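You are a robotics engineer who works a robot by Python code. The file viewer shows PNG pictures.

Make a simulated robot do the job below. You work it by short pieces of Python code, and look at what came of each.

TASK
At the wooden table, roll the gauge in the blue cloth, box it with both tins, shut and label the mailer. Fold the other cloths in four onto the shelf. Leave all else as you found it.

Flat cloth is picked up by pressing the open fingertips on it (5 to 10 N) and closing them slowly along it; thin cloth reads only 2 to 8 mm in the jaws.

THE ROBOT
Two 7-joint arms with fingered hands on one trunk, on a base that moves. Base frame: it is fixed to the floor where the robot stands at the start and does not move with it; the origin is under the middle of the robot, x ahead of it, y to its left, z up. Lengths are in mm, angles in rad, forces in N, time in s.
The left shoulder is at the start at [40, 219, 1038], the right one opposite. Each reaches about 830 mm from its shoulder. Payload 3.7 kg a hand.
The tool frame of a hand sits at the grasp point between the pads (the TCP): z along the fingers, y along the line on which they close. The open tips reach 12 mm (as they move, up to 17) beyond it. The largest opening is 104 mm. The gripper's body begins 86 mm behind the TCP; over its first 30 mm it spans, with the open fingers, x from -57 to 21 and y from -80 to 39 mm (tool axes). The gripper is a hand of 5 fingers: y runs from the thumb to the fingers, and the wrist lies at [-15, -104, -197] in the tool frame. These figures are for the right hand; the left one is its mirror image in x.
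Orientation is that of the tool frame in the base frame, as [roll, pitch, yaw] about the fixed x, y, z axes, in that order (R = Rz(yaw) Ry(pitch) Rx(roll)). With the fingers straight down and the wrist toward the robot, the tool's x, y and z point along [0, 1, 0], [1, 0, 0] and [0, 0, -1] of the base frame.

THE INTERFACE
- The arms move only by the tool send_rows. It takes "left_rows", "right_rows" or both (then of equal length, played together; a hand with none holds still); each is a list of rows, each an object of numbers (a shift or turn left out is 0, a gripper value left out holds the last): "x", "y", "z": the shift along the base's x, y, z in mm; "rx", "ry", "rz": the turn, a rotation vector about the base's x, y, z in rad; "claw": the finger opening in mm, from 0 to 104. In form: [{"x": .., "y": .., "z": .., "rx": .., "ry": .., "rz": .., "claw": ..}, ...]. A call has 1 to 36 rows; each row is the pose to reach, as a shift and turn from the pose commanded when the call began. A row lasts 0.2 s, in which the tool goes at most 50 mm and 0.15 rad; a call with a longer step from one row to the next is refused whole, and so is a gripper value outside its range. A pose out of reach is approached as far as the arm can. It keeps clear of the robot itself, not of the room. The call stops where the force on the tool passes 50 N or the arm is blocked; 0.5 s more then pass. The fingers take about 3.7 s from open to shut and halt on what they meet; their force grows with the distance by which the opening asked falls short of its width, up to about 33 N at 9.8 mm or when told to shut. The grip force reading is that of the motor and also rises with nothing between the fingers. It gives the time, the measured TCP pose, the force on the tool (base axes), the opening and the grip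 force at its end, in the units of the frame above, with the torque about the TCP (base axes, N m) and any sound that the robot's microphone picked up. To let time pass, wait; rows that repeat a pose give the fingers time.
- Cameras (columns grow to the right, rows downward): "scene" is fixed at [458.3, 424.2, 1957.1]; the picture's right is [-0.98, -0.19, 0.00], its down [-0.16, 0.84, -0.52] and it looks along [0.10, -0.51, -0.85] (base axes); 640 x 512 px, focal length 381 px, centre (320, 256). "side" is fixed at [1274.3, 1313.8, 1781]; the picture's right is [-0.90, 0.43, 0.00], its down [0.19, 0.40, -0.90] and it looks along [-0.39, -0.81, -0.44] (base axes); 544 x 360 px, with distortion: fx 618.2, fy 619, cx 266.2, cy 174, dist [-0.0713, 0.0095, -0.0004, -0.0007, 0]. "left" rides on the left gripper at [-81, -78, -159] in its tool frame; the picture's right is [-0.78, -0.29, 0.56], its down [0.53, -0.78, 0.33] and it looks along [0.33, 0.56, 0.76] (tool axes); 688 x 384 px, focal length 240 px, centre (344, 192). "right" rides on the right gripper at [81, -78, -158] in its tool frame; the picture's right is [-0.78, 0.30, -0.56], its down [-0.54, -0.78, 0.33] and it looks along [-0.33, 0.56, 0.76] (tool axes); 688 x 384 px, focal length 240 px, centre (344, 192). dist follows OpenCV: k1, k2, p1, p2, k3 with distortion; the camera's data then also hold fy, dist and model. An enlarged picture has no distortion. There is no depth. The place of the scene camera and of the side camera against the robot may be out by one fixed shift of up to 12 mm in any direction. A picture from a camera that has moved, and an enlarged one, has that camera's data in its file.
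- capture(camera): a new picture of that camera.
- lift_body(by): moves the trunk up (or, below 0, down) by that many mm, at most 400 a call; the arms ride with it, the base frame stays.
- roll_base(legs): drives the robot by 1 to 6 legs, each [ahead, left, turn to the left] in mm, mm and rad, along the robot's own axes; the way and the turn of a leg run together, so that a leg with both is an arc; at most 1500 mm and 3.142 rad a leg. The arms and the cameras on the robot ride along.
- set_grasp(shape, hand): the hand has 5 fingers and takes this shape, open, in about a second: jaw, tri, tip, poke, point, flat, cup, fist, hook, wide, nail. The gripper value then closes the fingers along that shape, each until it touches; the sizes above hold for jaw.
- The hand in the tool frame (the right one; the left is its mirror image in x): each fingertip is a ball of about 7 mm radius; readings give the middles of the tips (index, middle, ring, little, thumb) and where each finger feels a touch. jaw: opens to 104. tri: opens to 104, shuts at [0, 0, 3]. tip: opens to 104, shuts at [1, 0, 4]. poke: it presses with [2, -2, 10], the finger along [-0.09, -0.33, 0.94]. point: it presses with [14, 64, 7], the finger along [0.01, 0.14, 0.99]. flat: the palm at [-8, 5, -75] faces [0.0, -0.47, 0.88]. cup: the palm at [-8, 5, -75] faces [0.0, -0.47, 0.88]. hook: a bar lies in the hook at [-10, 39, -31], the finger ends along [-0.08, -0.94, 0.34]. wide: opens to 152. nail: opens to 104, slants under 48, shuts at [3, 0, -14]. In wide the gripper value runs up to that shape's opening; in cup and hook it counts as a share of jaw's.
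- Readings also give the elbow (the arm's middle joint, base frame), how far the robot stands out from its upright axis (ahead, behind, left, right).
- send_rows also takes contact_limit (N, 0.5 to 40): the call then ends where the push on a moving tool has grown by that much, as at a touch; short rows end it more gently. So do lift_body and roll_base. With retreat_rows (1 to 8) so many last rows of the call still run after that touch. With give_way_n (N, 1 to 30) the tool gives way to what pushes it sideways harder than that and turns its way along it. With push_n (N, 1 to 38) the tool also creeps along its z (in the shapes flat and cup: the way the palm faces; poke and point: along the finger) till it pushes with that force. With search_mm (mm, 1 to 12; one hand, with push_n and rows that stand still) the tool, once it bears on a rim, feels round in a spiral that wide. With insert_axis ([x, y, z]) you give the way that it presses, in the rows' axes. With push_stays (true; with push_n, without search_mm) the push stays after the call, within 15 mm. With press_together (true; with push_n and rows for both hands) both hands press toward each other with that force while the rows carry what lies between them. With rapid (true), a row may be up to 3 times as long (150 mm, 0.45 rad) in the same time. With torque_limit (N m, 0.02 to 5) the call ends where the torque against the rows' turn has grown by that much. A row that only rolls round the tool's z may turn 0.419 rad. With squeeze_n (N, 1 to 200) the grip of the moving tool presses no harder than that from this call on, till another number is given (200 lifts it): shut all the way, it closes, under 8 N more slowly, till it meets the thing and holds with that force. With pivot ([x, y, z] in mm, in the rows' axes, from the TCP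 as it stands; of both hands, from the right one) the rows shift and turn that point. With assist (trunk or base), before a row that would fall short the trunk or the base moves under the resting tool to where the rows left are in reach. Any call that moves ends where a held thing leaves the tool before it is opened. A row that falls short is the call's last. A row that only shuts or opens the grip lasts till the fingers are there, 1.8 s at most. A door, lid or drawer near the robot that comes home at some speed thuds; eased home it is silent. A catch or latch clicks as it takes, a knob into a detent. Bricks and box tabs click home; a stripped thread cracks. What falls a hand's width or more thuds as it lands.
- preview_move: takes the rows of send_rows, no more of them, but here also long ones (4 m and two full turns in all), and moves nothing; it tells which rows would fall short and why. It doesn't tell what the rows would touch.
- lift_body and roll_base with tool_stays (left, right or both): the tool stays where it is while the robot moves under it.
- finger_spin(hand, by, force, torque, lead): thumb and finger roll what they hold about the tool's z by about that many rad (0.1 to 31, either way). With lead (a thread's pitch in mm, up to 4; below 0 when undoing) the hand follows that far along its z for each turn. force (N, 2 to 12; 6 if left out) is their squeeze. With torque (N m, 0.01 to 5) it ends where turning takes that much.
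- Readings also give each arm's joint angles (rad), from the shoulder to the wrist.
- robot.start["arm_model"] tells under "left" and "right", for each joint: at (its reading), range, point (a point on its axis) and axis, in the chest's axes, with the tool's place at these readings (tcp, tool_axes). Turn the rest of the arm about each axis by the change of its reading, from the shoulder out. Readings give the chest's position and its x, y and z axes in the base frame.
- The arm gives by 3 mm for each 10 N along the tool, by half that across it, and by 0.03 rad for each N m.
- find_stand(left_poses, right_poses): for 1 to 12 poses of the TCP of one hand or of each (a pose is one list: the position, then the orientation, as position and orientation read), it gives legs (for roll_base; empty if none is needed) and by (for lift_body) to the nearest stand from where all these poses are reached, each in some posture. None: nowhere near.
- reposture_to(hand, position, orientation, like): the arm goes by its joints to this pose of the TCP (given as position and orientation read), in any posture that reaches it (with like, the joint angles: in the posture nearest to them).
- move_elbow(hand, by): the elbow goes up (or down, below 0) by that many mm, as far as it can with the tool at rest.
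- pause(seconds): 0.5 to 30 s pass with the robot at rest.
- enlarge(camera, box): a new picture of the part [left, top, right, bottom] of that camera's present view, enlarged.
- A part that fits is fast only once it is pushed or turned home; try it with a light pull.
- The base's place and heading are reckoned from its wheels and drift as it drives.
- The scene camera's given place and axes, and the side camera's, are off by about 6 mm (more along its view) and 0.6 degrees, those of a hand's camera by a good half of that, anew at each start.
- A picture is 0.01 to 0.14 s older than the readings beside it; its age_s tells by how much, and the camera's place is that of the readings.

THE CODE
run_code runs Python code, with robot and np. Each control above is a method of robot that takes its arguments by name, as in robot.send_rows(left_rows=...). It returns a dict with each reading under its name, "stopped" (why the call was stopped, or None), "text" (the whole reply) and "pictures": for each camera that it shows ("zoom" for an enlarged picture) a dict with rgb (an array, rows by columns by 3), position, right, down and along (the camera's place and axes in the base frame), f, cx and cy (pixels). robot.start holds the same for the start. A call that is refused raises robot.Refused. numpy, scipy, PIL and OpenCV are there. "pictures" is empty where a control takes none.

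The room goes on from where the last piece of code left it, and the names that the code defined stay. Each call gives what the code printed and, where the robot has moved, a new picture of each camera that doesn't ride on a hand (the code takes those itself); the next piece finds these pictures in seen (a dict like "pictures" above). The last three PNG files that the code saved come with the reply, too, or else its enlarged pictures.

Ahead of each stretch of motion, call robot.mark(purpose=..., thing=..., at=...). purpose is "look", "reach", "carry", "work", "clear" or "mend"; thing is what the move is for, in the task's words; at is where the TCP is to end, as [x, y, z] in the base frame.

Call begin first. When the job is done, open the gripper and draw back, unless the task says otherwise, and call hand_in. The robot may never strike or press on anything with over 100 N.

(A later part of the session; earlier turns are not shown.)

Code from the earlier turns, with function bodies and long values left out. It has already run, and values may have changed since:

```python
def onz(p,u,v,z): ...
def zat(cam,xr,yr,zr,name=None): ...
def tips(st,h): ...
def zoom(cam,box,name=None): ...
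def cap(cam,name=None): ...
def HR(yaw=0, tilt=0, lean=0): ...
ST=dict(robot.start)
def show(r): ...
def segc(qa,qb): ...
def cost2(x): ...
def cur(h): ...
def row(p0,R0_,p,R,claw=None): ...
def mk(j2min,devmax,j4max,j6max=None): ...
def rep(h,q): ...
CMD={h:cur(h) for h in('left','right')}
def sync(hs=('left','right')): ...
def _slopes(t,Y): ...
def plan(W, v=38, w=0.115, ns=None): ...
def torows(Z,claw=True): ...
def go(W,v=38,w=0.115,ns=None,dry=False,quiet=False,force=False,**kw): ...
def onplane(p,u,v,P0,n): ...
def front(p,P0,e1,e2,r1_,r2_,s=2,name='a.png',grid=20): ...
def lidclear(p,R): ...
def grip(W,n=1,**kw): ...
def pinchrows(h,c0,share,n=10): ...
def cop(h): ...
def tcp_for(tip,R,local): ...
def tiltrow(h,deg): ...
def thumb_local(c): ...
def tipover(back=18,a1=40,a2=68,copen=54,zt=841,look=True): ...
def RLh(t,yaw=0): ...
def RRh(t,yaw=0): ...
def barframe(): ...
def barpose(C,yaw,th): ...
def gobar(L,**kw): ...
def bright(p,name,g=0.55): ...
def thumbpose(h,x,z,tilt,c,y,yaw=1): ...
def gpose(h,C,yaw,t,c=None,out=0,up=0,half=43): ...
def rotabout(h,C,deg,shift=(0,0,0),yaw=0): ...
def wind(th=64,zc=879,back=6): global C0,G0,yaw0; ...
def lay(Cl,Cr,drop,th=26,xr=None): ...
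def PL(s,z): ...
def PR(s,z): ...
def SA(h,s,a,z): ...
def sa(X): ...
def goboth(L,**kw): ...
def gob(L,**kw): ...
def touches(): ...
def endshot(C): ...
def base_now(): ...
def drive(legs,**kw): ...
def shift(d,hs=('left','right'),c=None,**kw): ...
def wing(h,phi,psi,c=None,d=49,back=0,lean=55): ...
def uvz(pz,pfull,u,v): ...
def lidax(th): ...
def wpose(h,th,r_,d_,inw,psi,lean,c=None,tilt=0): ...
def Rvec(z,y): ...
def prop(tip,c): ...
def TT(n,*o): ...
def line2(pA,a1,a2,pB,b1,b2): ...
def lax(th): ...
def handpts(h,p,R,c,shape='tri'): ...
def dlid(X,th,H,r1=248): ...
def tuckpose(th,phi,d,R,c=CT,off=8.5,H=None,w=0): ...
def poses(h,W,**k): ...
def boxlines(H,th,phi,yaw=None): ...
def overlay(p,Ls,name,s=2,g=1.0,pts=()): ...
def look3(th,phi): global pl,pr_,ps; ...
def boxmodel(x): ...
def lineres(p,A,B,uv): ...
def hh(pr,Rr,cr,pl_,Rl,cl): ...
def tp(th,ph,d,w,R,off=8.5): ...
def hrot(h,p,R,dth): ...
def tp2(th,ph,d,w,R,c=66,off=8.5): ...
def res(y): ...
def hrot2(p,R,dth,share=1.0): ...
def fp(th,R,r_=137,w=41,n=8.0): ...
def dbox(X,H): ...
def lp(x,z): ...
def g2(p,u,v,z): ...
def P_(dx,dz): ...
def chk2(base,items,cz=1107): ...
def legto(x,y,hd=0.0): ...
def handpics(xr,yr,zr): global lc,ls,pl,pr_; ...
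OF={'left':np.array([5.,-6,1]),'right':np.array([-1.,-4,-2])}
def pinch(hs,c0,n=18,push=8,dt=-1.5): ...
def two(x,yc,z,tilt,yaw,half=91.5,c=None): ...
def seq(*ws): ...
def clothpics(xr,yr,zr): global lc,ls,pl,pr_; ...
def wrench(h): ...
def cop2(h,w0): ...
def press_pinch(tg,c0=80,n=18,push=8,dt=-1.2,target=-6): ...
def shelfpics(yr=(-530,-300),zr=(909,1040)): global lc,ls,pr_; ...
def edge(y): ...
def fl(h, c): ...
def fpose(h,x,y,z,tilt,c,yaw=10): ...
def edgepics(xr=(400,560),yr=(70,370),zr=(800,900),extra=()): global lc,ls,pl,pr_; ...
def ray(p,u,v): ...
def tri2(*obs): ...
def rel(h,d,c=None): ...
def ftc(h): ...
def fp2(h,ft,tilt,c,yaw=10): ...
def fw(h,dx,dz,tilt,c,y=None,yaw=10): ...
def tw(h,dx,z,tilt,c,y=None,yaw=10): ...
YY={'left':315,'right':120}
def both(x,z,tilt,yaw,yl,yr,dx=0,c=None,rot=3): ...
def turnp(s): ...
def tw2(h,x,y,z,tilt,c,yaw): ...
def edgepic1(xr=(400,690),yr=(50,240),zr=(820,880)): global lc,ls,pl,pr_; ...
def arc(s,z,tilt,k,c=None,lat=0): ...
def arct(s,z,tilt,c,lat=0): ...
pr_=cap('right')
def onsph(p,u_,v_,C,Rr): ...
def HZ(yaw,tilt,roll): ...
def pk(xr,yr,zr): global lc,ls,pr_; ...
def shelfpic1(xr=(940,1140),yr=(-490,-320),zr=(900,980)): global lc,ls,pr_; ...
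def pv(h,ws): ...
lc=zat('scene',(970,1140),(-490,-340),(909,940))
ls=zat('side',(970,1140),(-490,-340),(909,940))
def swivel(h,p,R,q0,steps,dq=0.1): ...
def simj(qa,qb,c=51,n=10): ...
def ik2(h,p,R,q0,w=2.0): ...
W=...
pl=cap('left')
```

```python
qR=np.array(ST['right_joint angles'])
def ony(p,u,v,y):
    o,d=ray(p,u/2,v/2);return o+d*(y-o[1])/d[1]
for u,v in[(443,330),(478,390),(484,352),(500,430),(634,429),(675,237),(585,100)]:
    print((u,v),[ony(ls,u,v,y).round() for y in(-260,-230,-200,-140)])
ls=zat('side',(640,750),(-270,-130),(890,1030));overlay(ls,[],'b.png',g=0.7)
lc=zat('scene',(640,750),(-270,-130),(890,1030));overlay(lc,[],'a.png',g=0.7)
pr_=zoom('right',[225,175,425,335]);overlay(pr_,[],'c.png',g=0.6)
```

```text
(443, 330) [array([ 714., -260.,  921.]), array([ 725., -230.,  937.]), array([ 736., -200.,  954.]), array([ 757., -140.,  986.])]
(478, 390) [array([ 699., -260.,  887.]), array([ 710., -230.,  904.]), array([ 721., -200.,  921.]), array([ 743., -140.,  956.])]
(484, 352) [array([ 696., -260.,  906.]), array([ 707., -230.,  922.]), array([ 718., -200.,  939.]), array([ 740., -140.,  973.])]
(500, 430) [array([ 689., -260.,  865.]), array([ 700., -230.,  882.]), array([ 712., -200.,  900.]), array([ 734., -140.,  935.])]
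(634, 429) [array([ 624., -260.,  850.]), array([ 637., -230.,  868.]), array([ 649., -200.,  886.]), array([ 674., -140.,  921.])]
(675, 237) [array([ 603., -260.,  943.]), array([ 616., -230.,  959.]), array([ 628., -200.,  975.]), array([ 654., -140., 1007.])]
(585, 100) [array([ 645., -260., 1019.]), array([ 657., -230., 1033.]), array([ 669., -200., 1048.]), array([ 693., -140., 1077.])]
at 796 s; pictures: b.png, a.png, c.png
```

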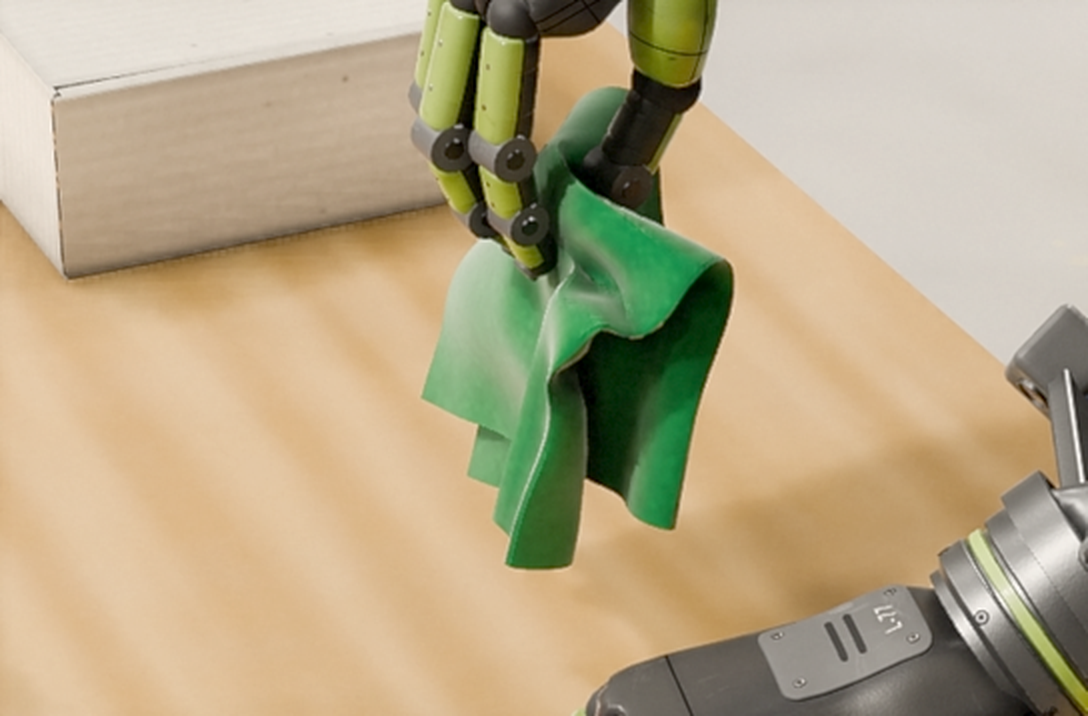

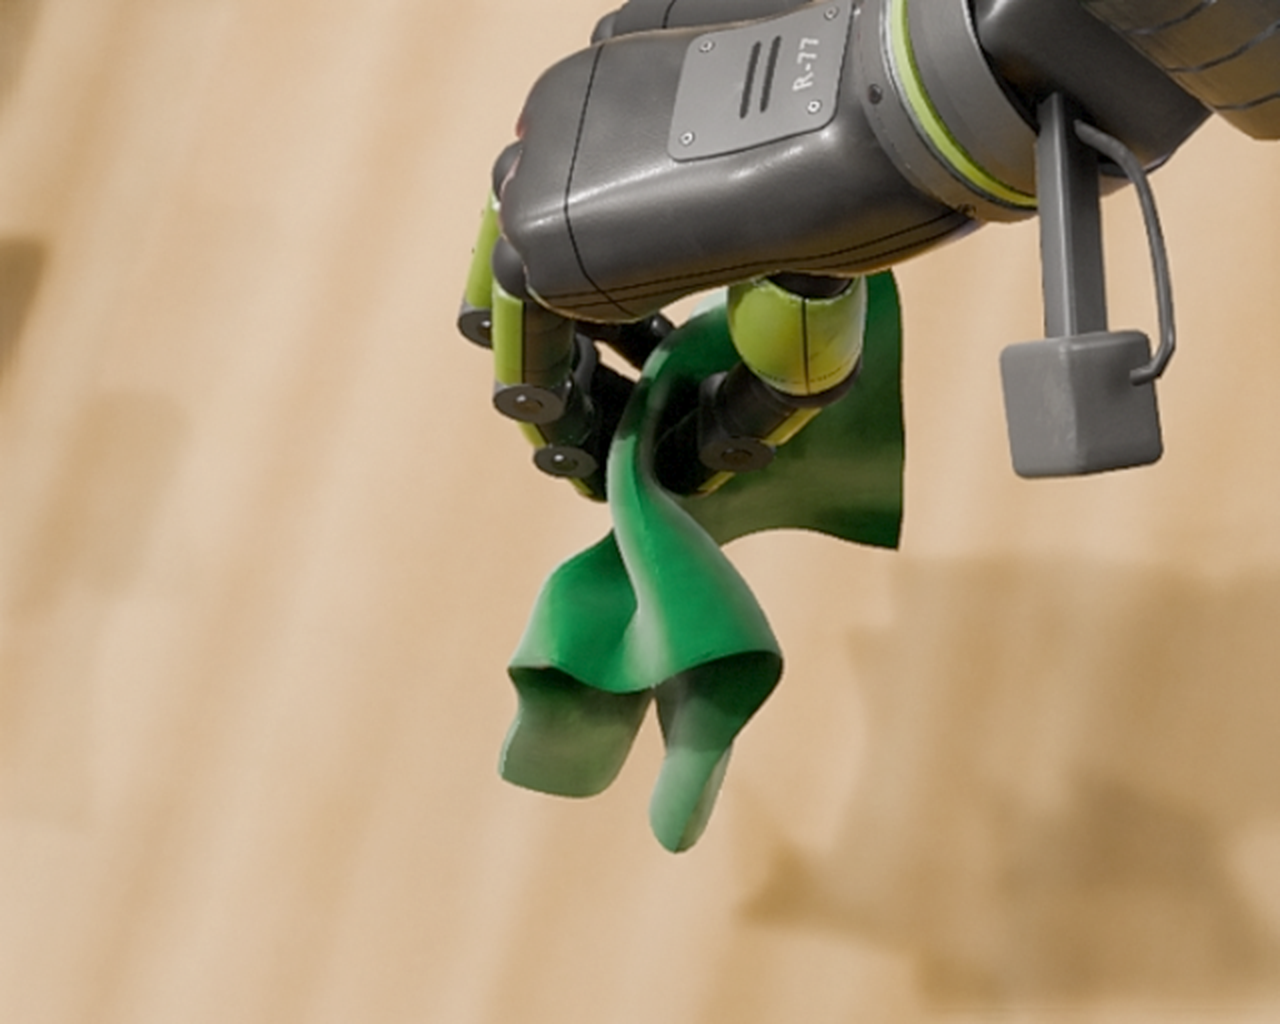

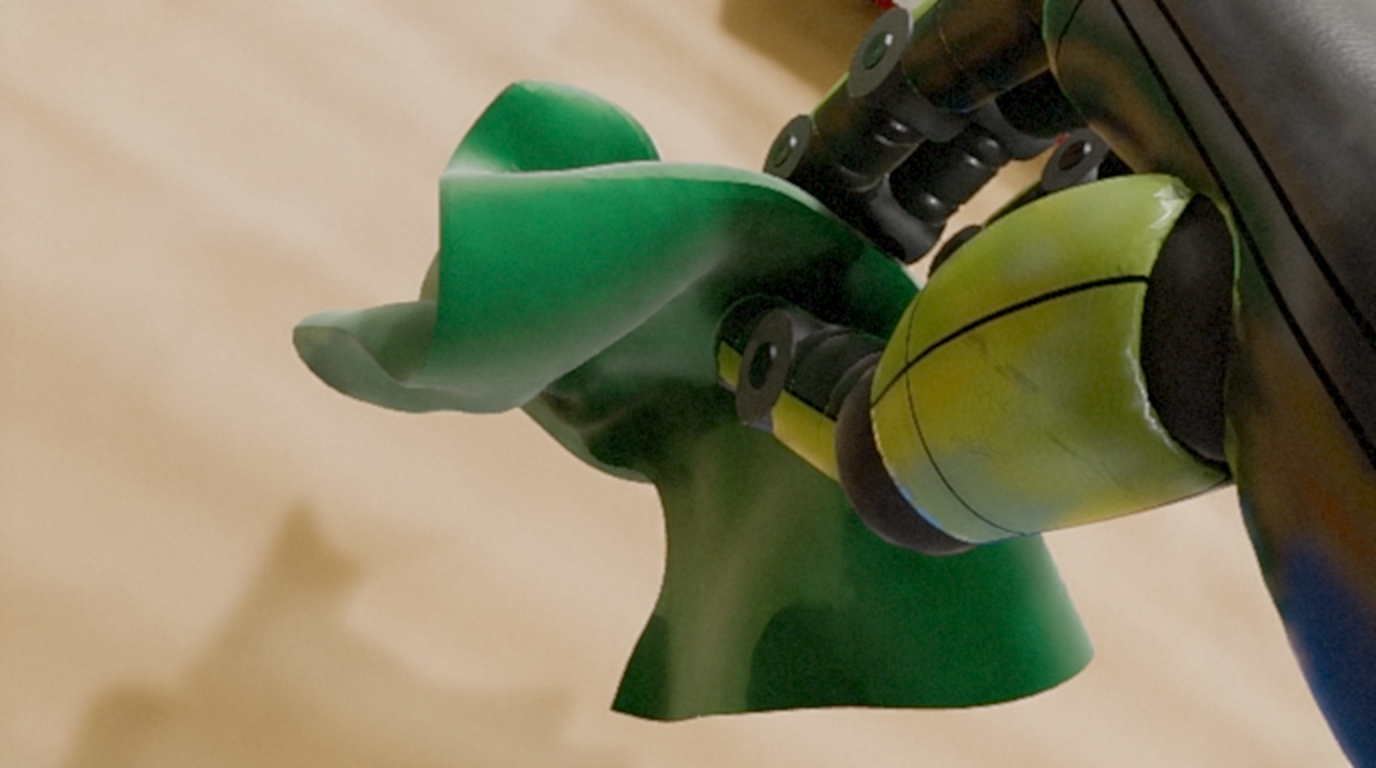

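```python
for bx in(-13,20):
  chk2((bx,-97,0),[('lay0','right',(440,-205,890),HR(6,-8)),('lay1','right',(535,-205,868),HR(6,18)),('pinch','right',(455,-205,850),HR(12,-52)),('low','right',(470,-205,835),HR(12,-51)),('hang','right',(450,-205,1060),HR(10,-15)),('far','right',(665,-205,868),HR(10,15))])
```

```text
base (-13, -97, 0)
  lay0       right err 0 m 0.26 [ 1.43  0.78 -1.56  2.25  0.66 -1.42  1.43] elb [ 264. -523. 1076.] wr [ 311. -234. 1071.]
  lay1       right err 0 m 0.68 [ 1.52  0.51 -1.57  1.46  1.28 -1.33  0.88] elb [ 313. -451. 1095.] wr [ 498. -224. 1088.]
  pinch      right err 0 m 0.31 [ 0.05  0.6  -0.69  2.2  -0.78 -0.72  1.2 ] elb [  54. -484.  841.] wr [ 243. -265.  889.]
  low        right err 0 m 0.38 [ 0.07  0.58 -0.68  2.13 -0.76 -0.68  1.21] elb [  61. -478.  838.] wr [ 259. -265.  878.]
  hang       right err 0 m 0.29 [ 1.93  0.81 -1.53  2.22  1.08 -1.38  1.3 ] elb [ 243. -532. 1190.] wr [ 303. -246. 1223.]
  far        right err 0 m 0.49 [ 1.46  0.1  -1.3   0.53  1.2  -1.24  0.25] elb [ 342. -327. 1080.] wr [ 619. -228. 1086.]
base (20, -97, 0)
  lay0       right err 0 m 0.14 [ 1.47  0.79 -1.62  2.37  0.65 -1.48  1.53] elb [ 295. -526. 1084.] wr [ 311. -234. 1071.]
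  lay1       right err 0 m 0.67 [ 1.54  0.57 -1.6   1.62  1.27 -1.34  0.99] elb [ 337. -469. 1100.] wr [ 498. -224. 1088.]
  pinch      right err 0 m 0.23 [-0.02  0.66 -0.74  2.29 -0.87 -0.77  1.27] elb [  69. -498.  849.] wr [ 243. -265.  889.]
  low        right err 0 m 0.30 [ 0.    0.63 -0.72  2.22 -0.85 -0.73  1.26] elb [  74. -491.  844.] wr [ 259. -265.  878.]
  hang       right err 0 m 0.18 [ 1.99  0.84 -1.54  2.33  1.12 -1.41  1.39] elb [ 266. -536. 1201.] wr [ 303. -246. 1223.]
  far        right err 0 m 0.67 [ 1.46  0.27 -1.4   0.9   1.23 -1.27  0.46] elb [ 368. -381. 1076.] wr [ 619. -228. 1086.]
at 796 s; pictures: none, as the robot has not moved
```

```python
robot.mark(purpose='mend',thing='green cloth',at=[436,-198,1000])
r=drive(legto(-13,-97,-0.01))
lc=zat('scene',(380,520),(-280,-120),(840,1030));ls=zat('side',(380,520),(-280,-120),(840,1030))
P=tips(ST,'right')[[0,1,4]]
L=[(np.array([edge(-300),-300,840]),np.array([edge(-100),-100,840]))]
overlay(lc,L,'a.png',pts=P);overlay(ls,L,'b.png',pts=P)
pr_=cap('right');overlay(pr_,L,'c.png',g=0.8)
```

```text
t 798.1 stopped: None base [-28.3, -96.9, -0.01] chest [-20.8, -95.0, 1109.5]
  left [554.1, 149.1, 952.1] [2.795, 0.003, 1.381] F [0.1, 0.0, -0.6] w 80.1 0.1 q [ 1.22  1.07 -1.14  1.93  0.8  -0.95  0.79] elb [177.1, 391.9, 1059.0]
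  right [429.2, -195.4, 998.0] [3.009, 0.0, 1.649] F [0.1, 0.9, -0.5] w 6.2 12.3 q [ 1.96  0.72 -1.73  2.22  1.08 -1.38  1.51] elb [246.1, -510.0, 1202.9]
  | stops so far: 1
at 799 s; pictures: scene, side, a.png, b.png, c.png
```

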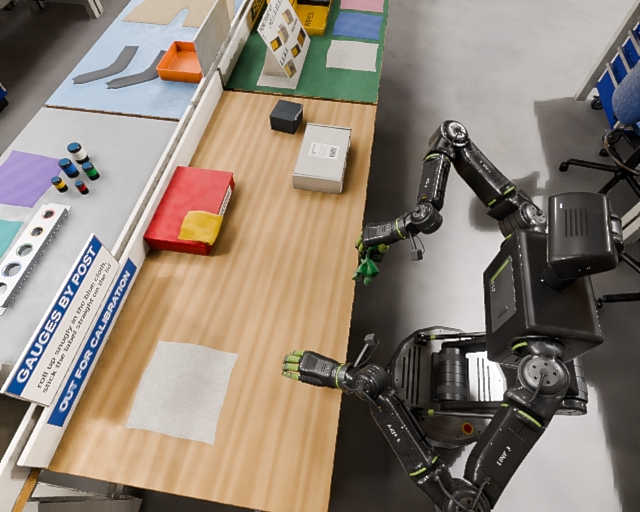

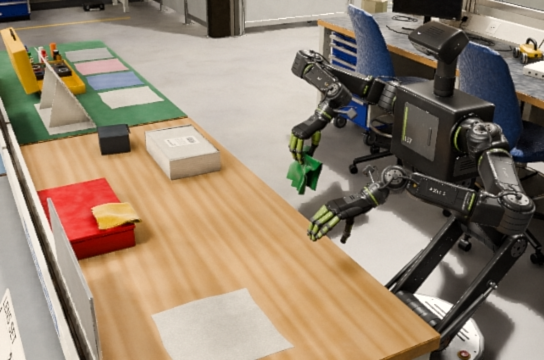

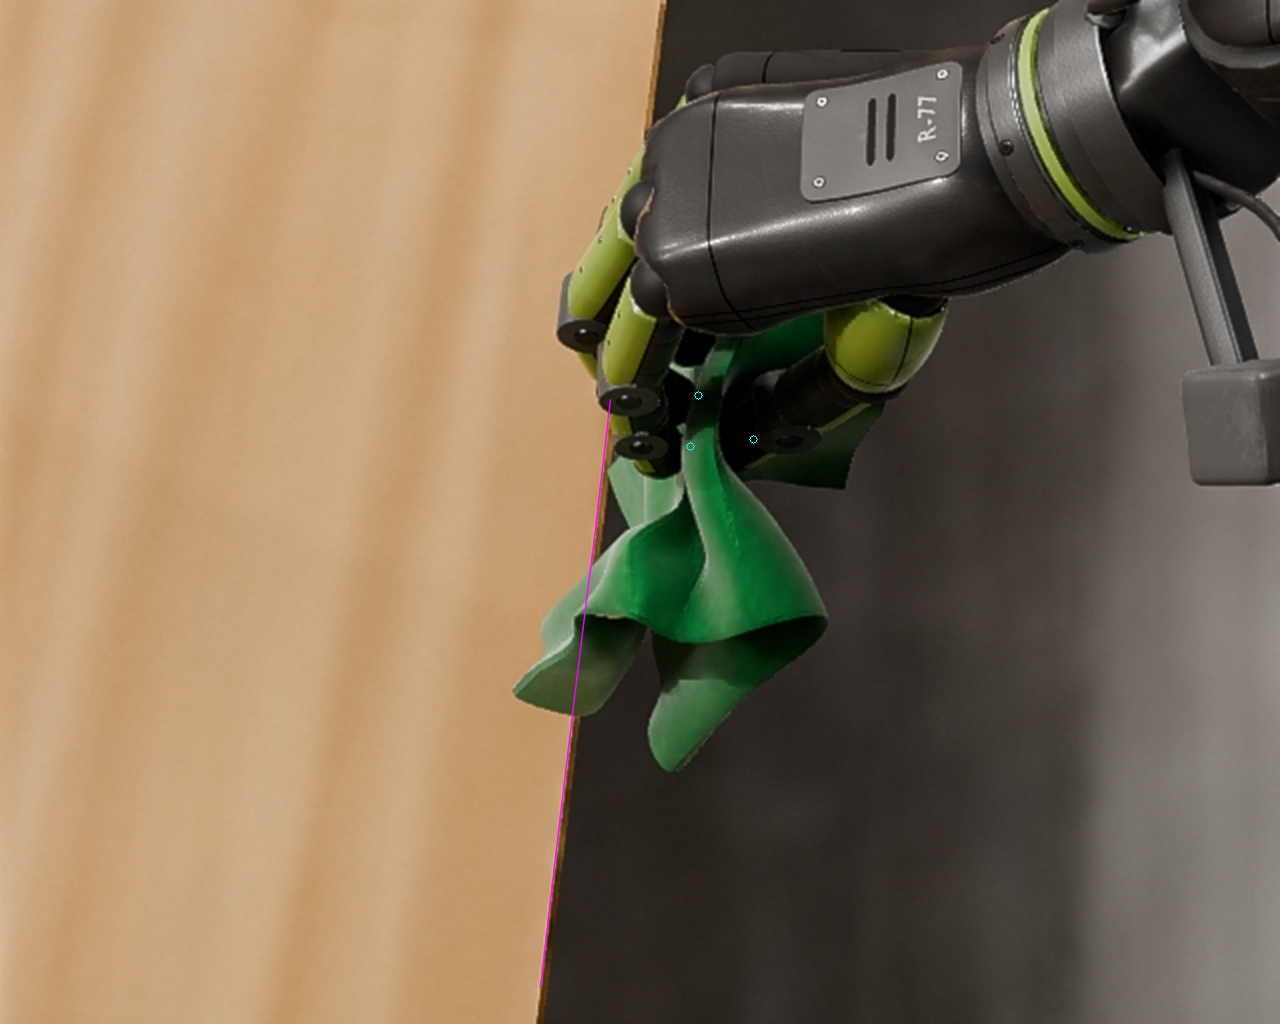

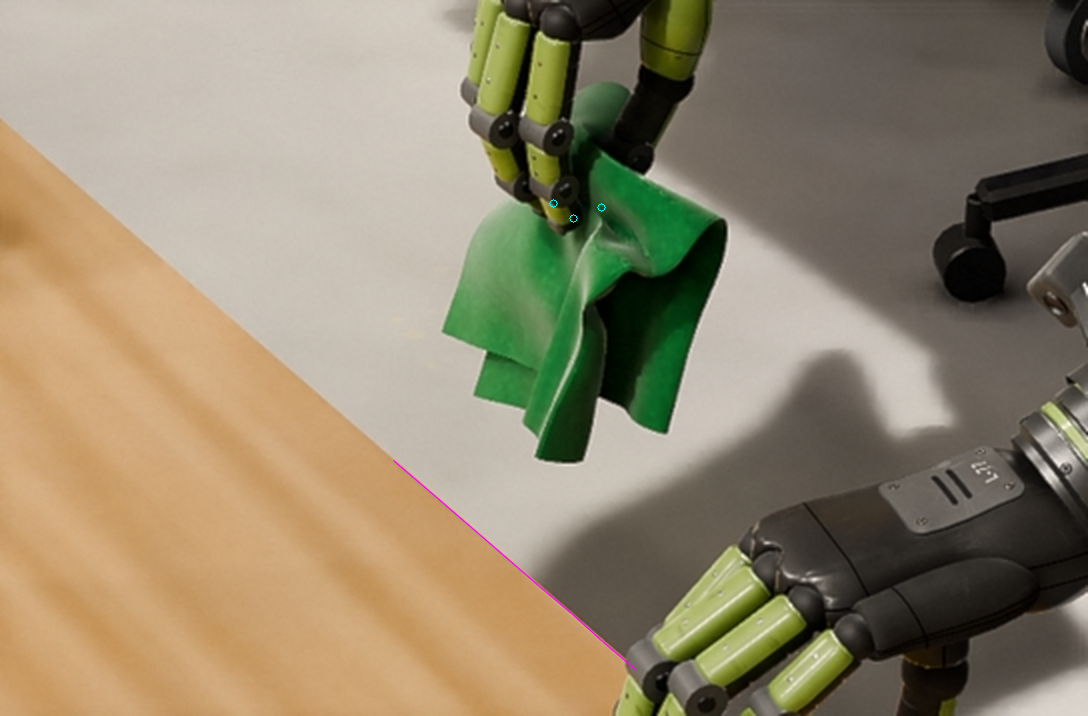

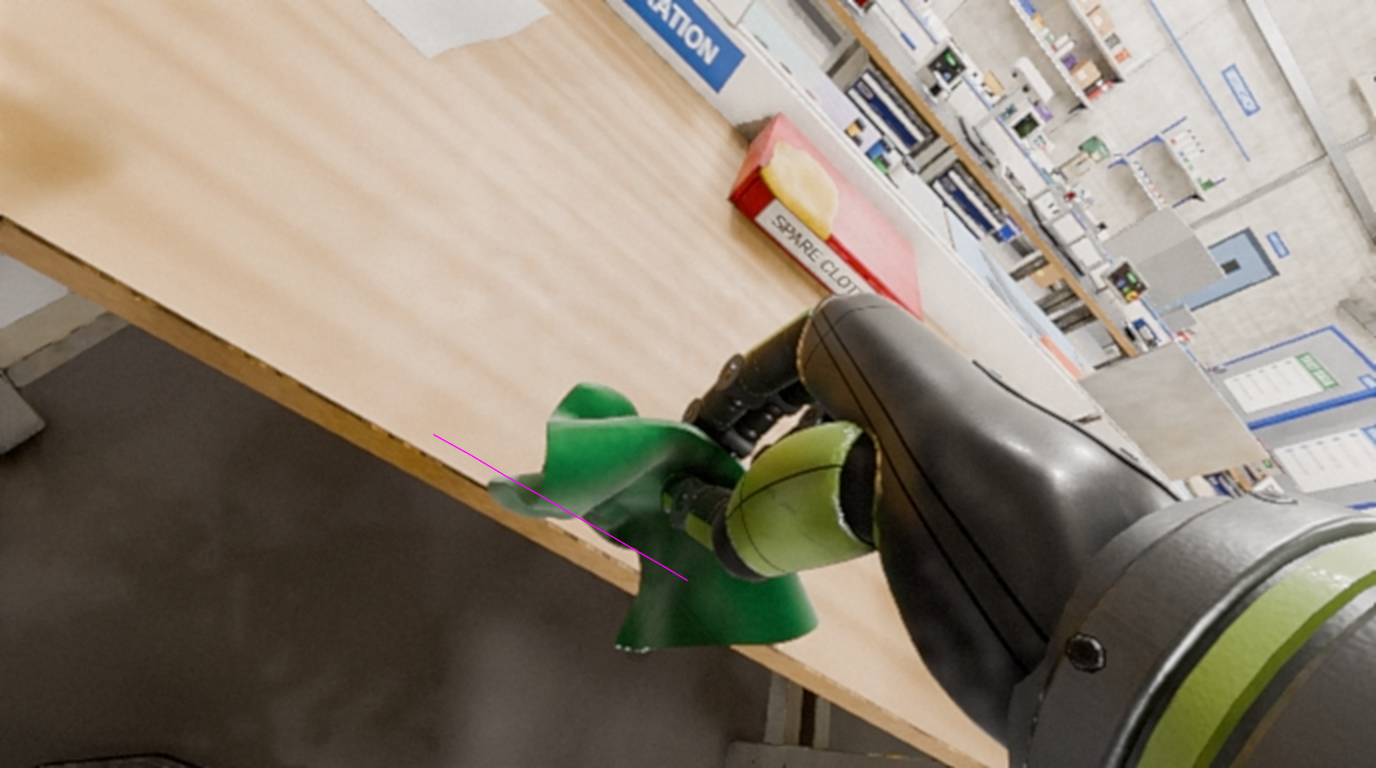

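```python
r=robot.capture(camera='right');print([k for k in r][:30]);print(r['text'][:600])
pr_=cap('right')
print(pr_['position'])
for u,v in[(0,214),(230,345),(490,488),(640,568),(770,643),(1000,762)]:
    X=onz(pr_,u/2,v/2,840-3);print(X.round(1),'edge',round(edge(X[1]),1))
X,e=tri2((lc,668,447),(ls,560,216));print(X,e,tips(ST,'right')[0])
```

```text
['stopped', 'text', 'taken', 'pictures']
taken
[ 321.72 -120.59 1142.95]
[434.6 109.3 837. ] edge 445.7
[437.4   6.7 837. ] edge 449.4
[ 444.3 -146.4  837. ] edge 454.9
[ 451.  -262.5  837. ] edge 459.1
[ 454.5 -389.4  837. ] edge 463.6
[ 474.8 -701.9  837. ] edge 474.9
[ 444.28 -186.56  998.43] [0.8, 0.8] [ 437.88 -189.3   995.38]
at 800 s; pictures: none, as the robot has not moved
```

```python
OF['right']=np.array([-7,-2.5,-3.]);YY['right']=-200
robot.mark(purpose='mend',thing='green cloth',at=[505,-202,866])
W={'right':[(np.array([408,-200,945.]),HR(4,-4),None),(np.array([412,-202,895.]),HR(4,4),None),(np.array([455,-202,872.]),HR(4,14),None),(np.array([505,-202,864.]),HR(4,20),None)]}
r=go(W,v=[28,25,18,14])
def ep(xr=(410,570),yr=(-290,-120),zr=(810,900),g=0.8):
    global lc,ls,pr_
    P=tips(ST,'right')[[0,1,4]]-OF['right']
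    lc=zat('scene',xr,yr,zr);ls=zat('side',xr,yr,zr)
    overlay(lc,[],'a.png',pts=P,g=g);overlay(ls,[],'b.png',pts=P,g=g)
    pr_=cap('right');overlay(pr_,[(np.array([edge(-330),-330,840])+OF['right'],np.array([edge(-60),-60,840])+OF['right'])],'c.png',g=0.7)
ep()
```

```text
t 802.5 stopped: None base [-28.7, -96.9, -0.01] chest [-23.2, -94.6, 1108.4]
  left [551.0, 149.5, 953.7] [2.791, 0.003, 1.381] F [0.0, -0.1, -0.3] w 80.1 0.1 q [ 1.22  1.07 -1.14  1.93  0.8  -0.95  0.79] elb [176.0, 392.8, 1058.9]
  right [509.8, -198.9, 863.4] [-2.789, -0.007, 1.649] F [-1.0, 1.2, -0.7] w 6.2 11.8 q [ 1.67  0.48 -1.8   1.49  1.44 -1.22  0.96] elb [301.0, -447.0, 1134.0]
  | right joints allow a turn about the tool's z of: [1.745, -1.745]
  | stops so far: 1
at 803 s; pictures: scene, side, a.png, b.png, c.png
```

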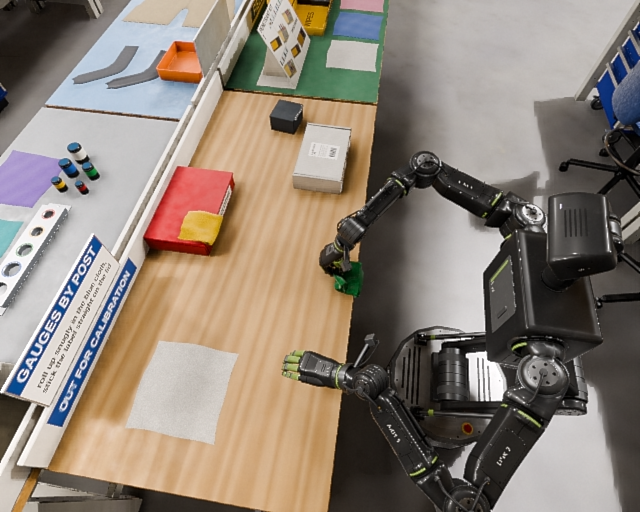

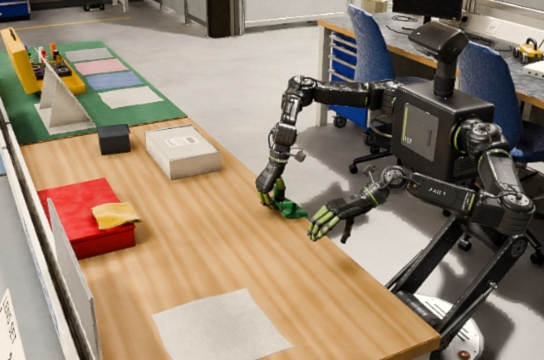

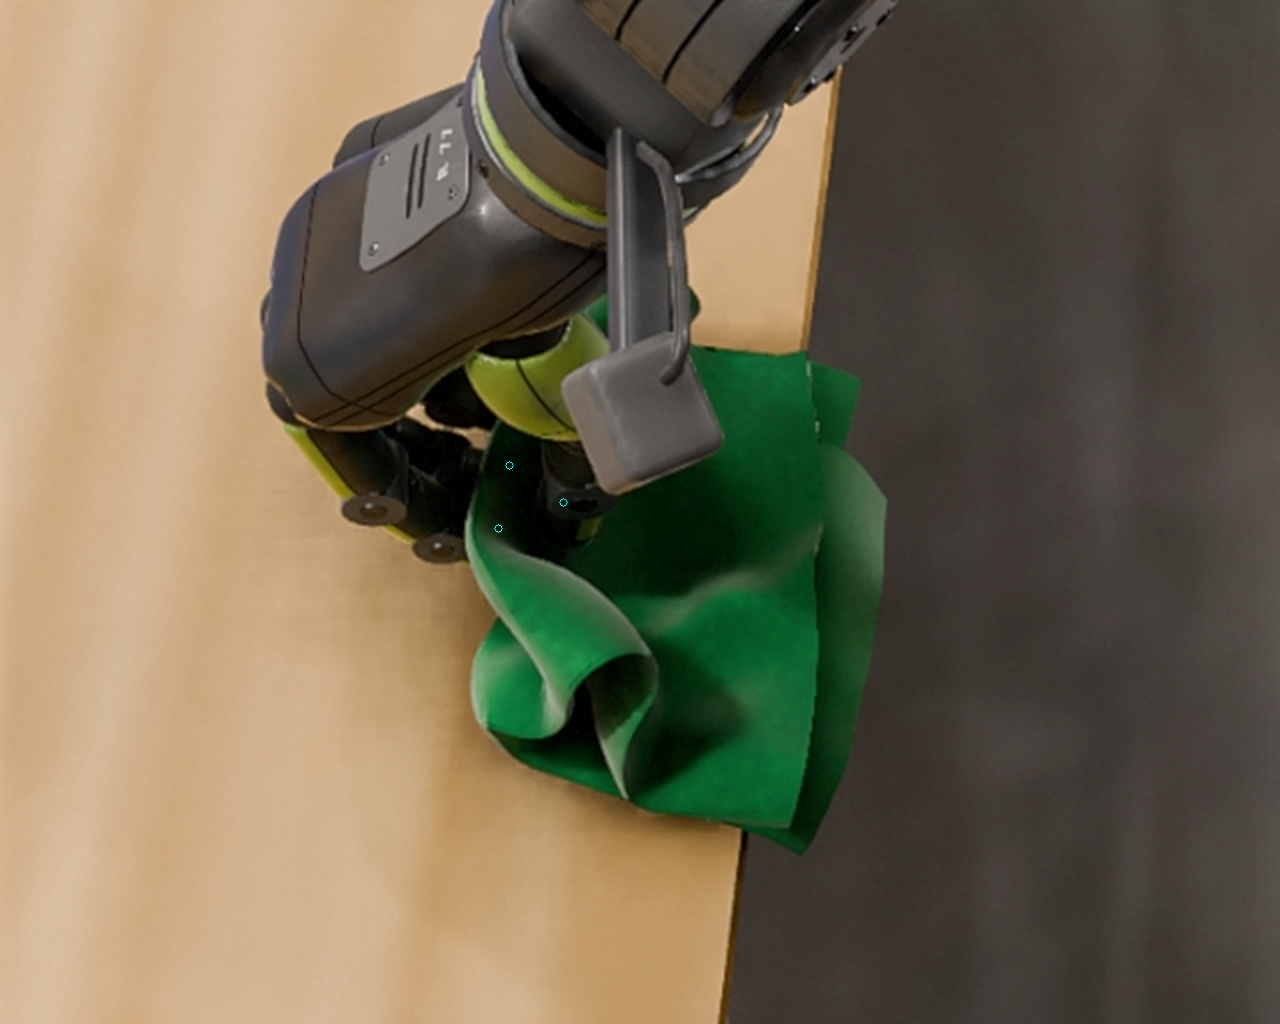

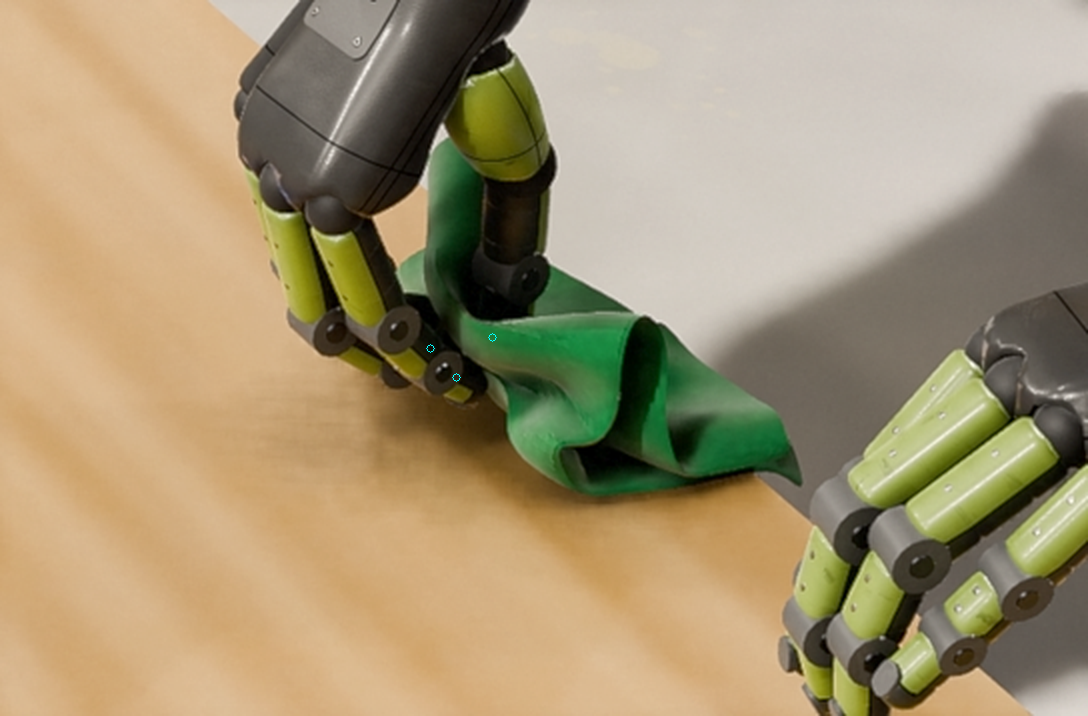

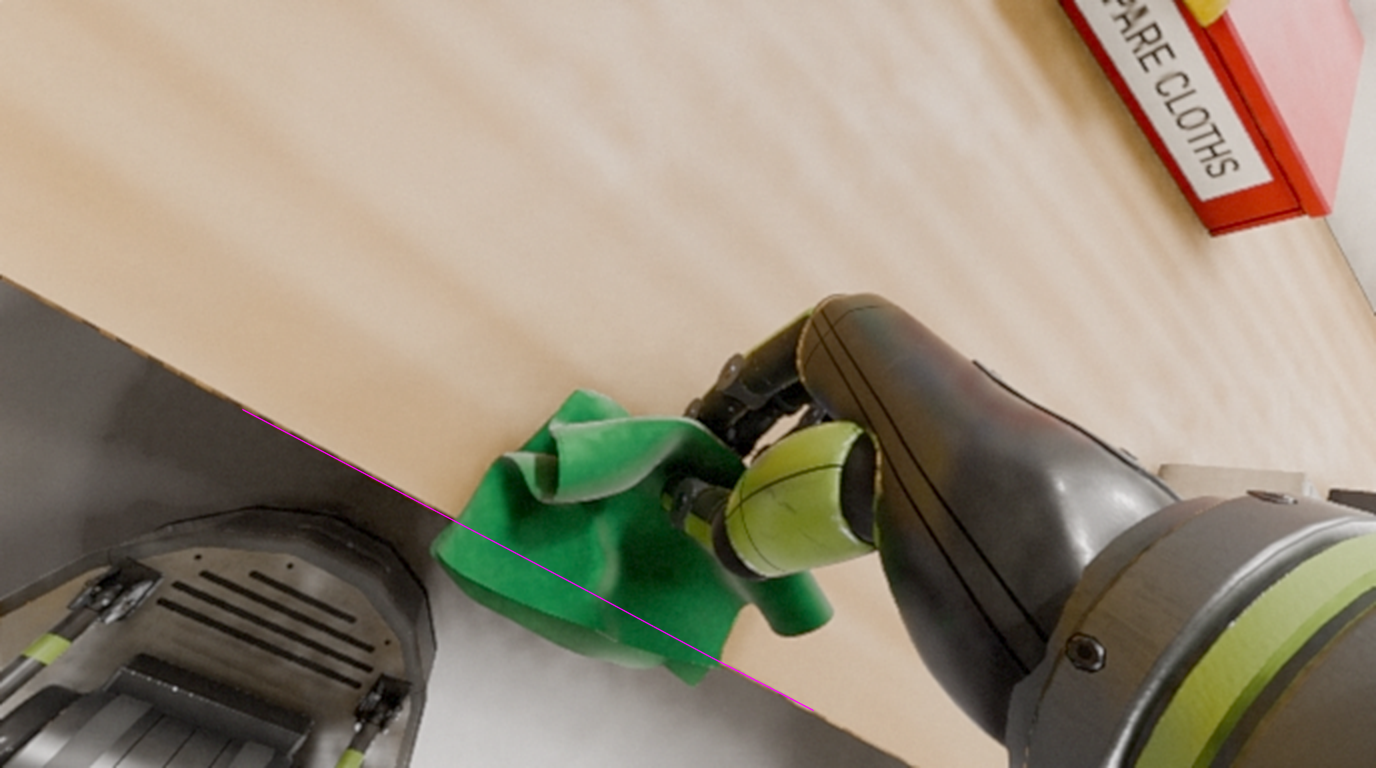

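```python
sync()
lc=zat('scene',(425,500),(-275,-130),(830,850));overlay(lc,[],'a.png',g=0.6)
pr_=zoom('right',[205,215,425,365]);overlay(pr_,[],'c.png',g=0.6)
pl=cap('left');overlay(pl,[],'b.png',g=0.6)
```

```text
at 803 s; pictures: a.png, c.png, b.png
```

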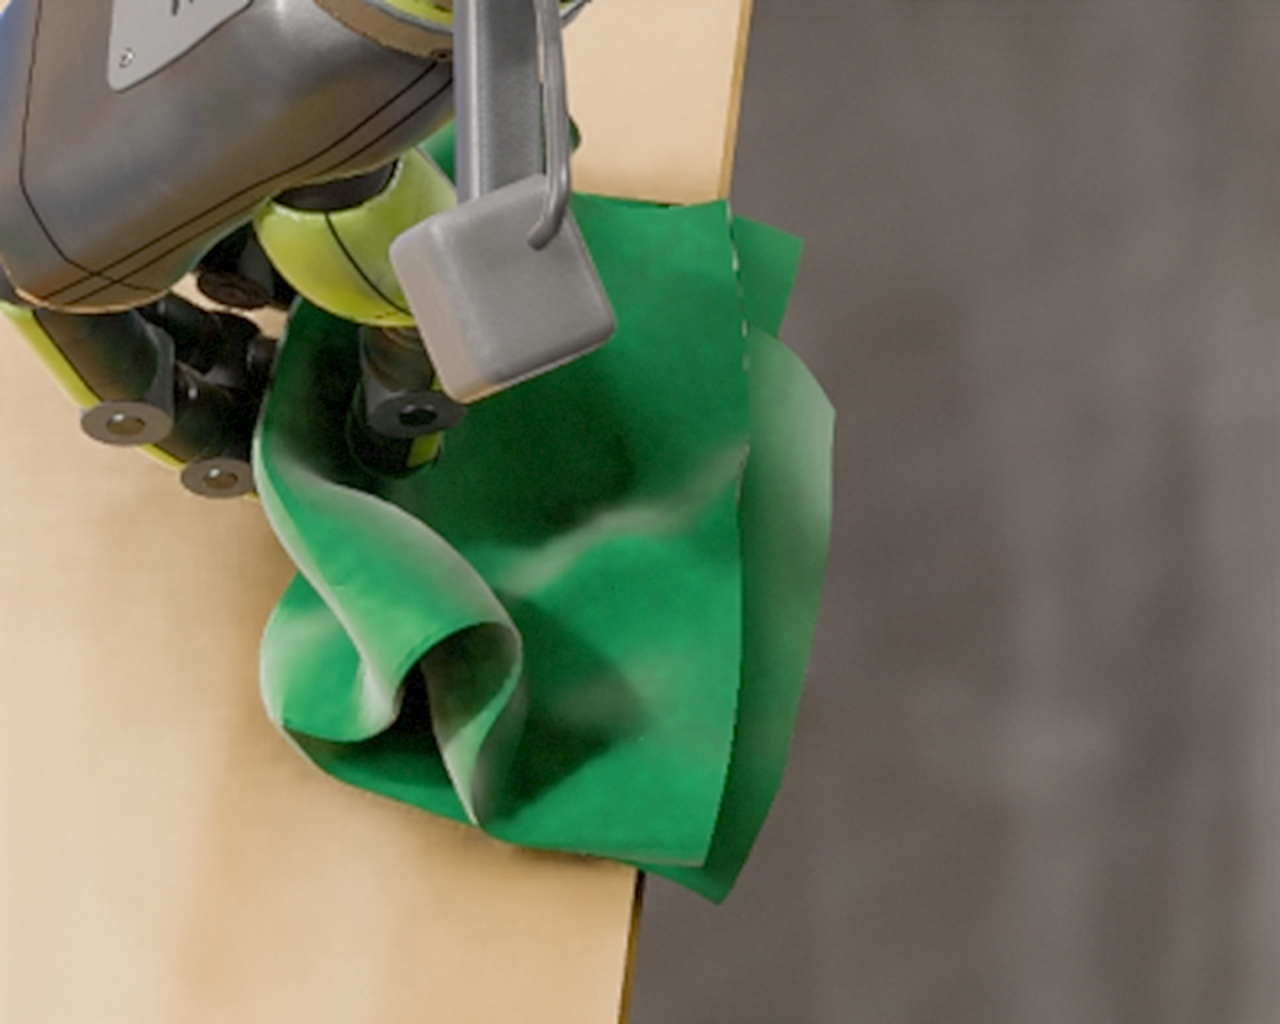

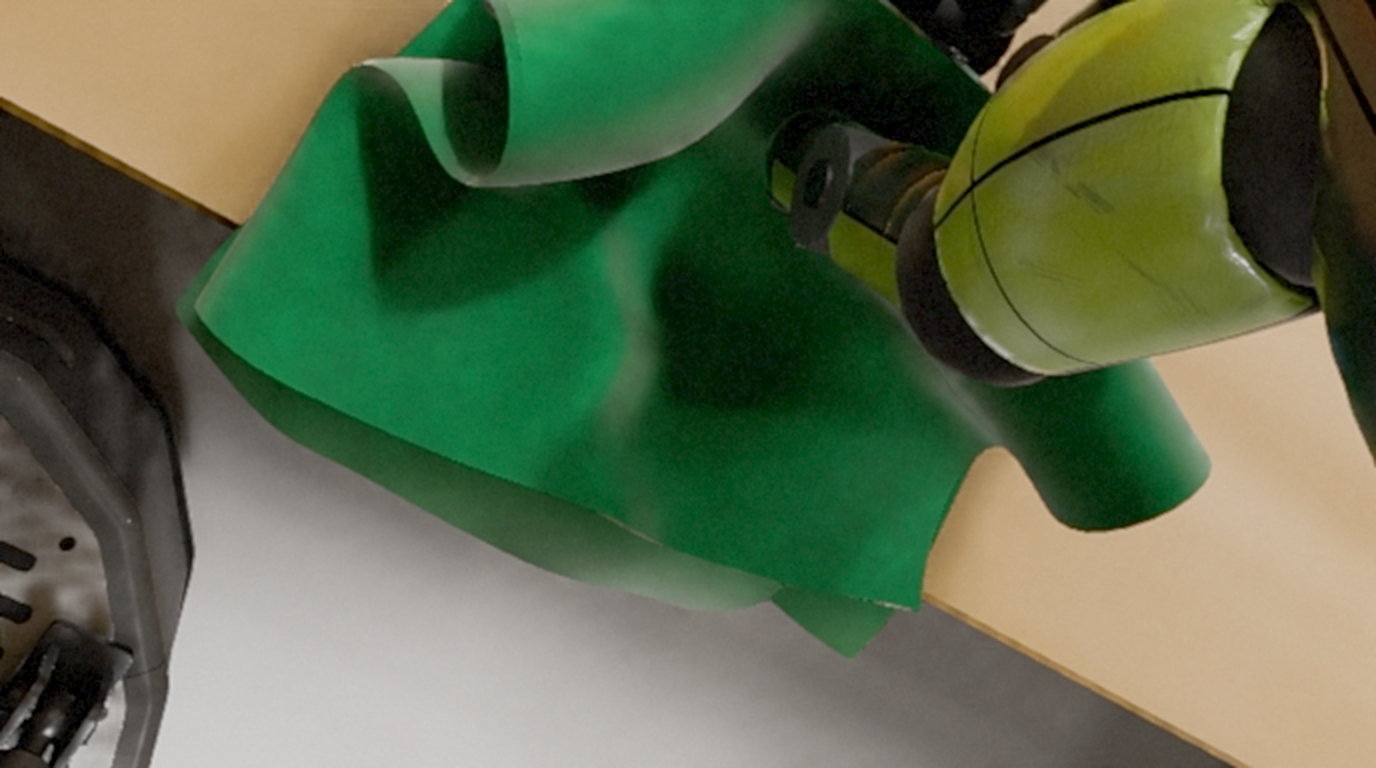

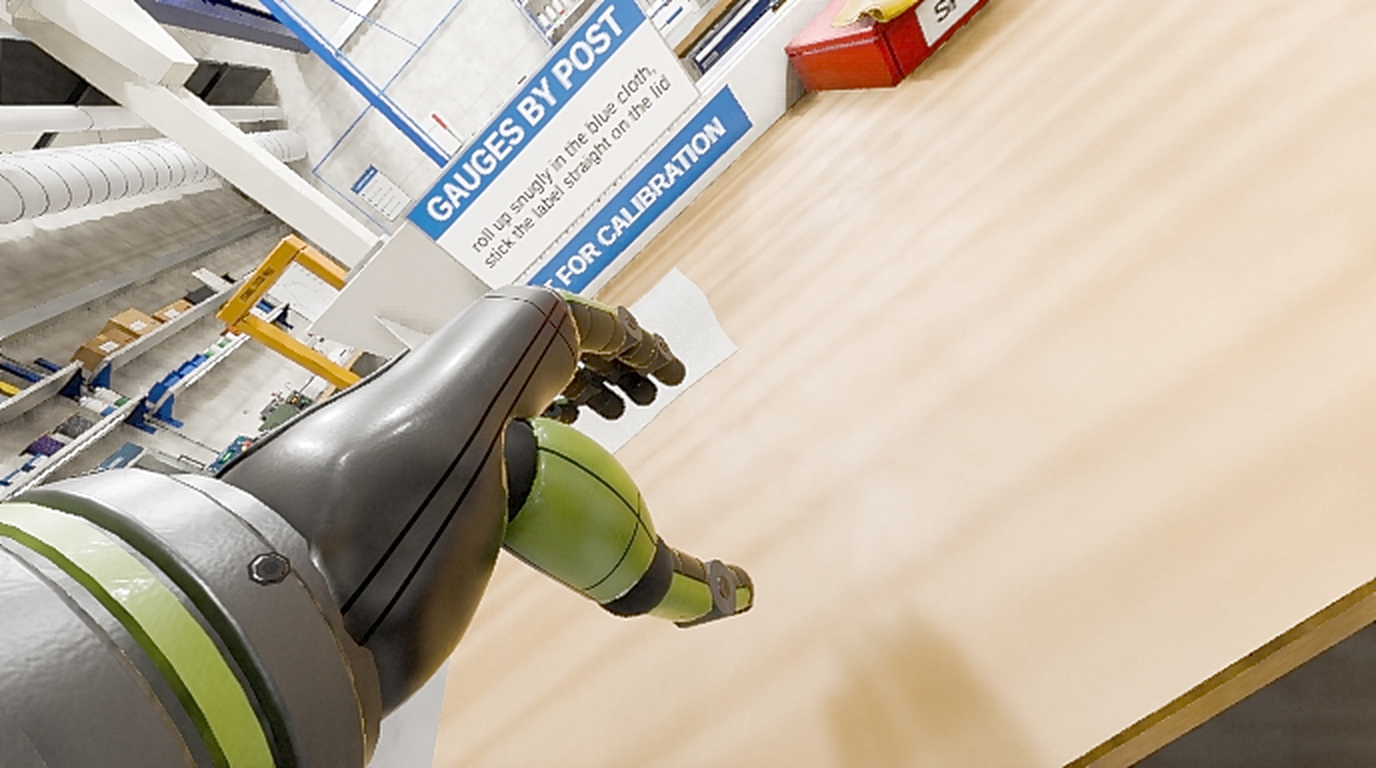

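```python
def fpk(ft,tilt,c,yaw):
    R=HR(yaw,tilt,0);return (tcp_for(np.array(ft,float),R,fl('right',c)),R,c)
p0,R0=CMD['right'];f0=p0+R0@fl('right',6);print(f0)
f1=f0+[-5,0,-1]
W={'right':[(fpk(f1,29,6,4.5)[0],HR(4.5,29),0),fpk(f1+[2,0,0],30,24,4.5),fpk(f1+[12,0,1],28,46,4.5),fpk(f1+[36,0,8],22,58,4.5),fpk(f1+[42,0,62],8,62,6),(np.array([470,-202,945.]),HR(9,-18),62)]}
for w in W['right']: print(w[0].round(),(w[0]+w[1]@thumb_local(w[2])).round())
robot.mark(purpose='mend',thing='green cloth',at=[470,-202,945])
r=go(W,ns=[2,4,4,3,3,4],v=30)
ep()
```

```text
[ 518.33 -200.69  856.58]
[ 506. -199.  864.] [ 498. -199.  865.]
[ 500. -199.  868.] [ 482. -201.  876.]
[ 500. -200.  874.] [ 472. -202.  886.]
[ 517. -201.  880.] [ 482. -203.  891.]
[ 518. -202.  926.] [ 480. -206.  929.]
[ 470. -202.  945.] [ 435. -208.  930.]
t 807.1 stopped: None base [-28.7, -96.9, -0.01] chest [-24.3, -94.9, 1109.3]
  left [550.8, 149.1, 953.9] [2.791, 0.003, 1.381] F [0.1, 0.0, -0.3] w 80.1 0.1 q [ 1.22  1.07 -1.14  1.93  0.8  -0.95  0.79] elb [176.9, 391.8, 1058.8]
  right [469.9, -202.8, 945.5] [2.822, -0.003, 1.727] F [-0.1, 0.6, -0.4] w 61.3 0.1 q [ 1.78  0.78 -1.84  2.22  0.62 -1.21  1.55] elb [247.2, -524.8, 1155.0]
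  | right joints allow a turn about the tool's z of: [1.745, -0.873]
  | stops so far: 1
at 807 s; pictures: scene, side, a.png, b.png, c.png
```

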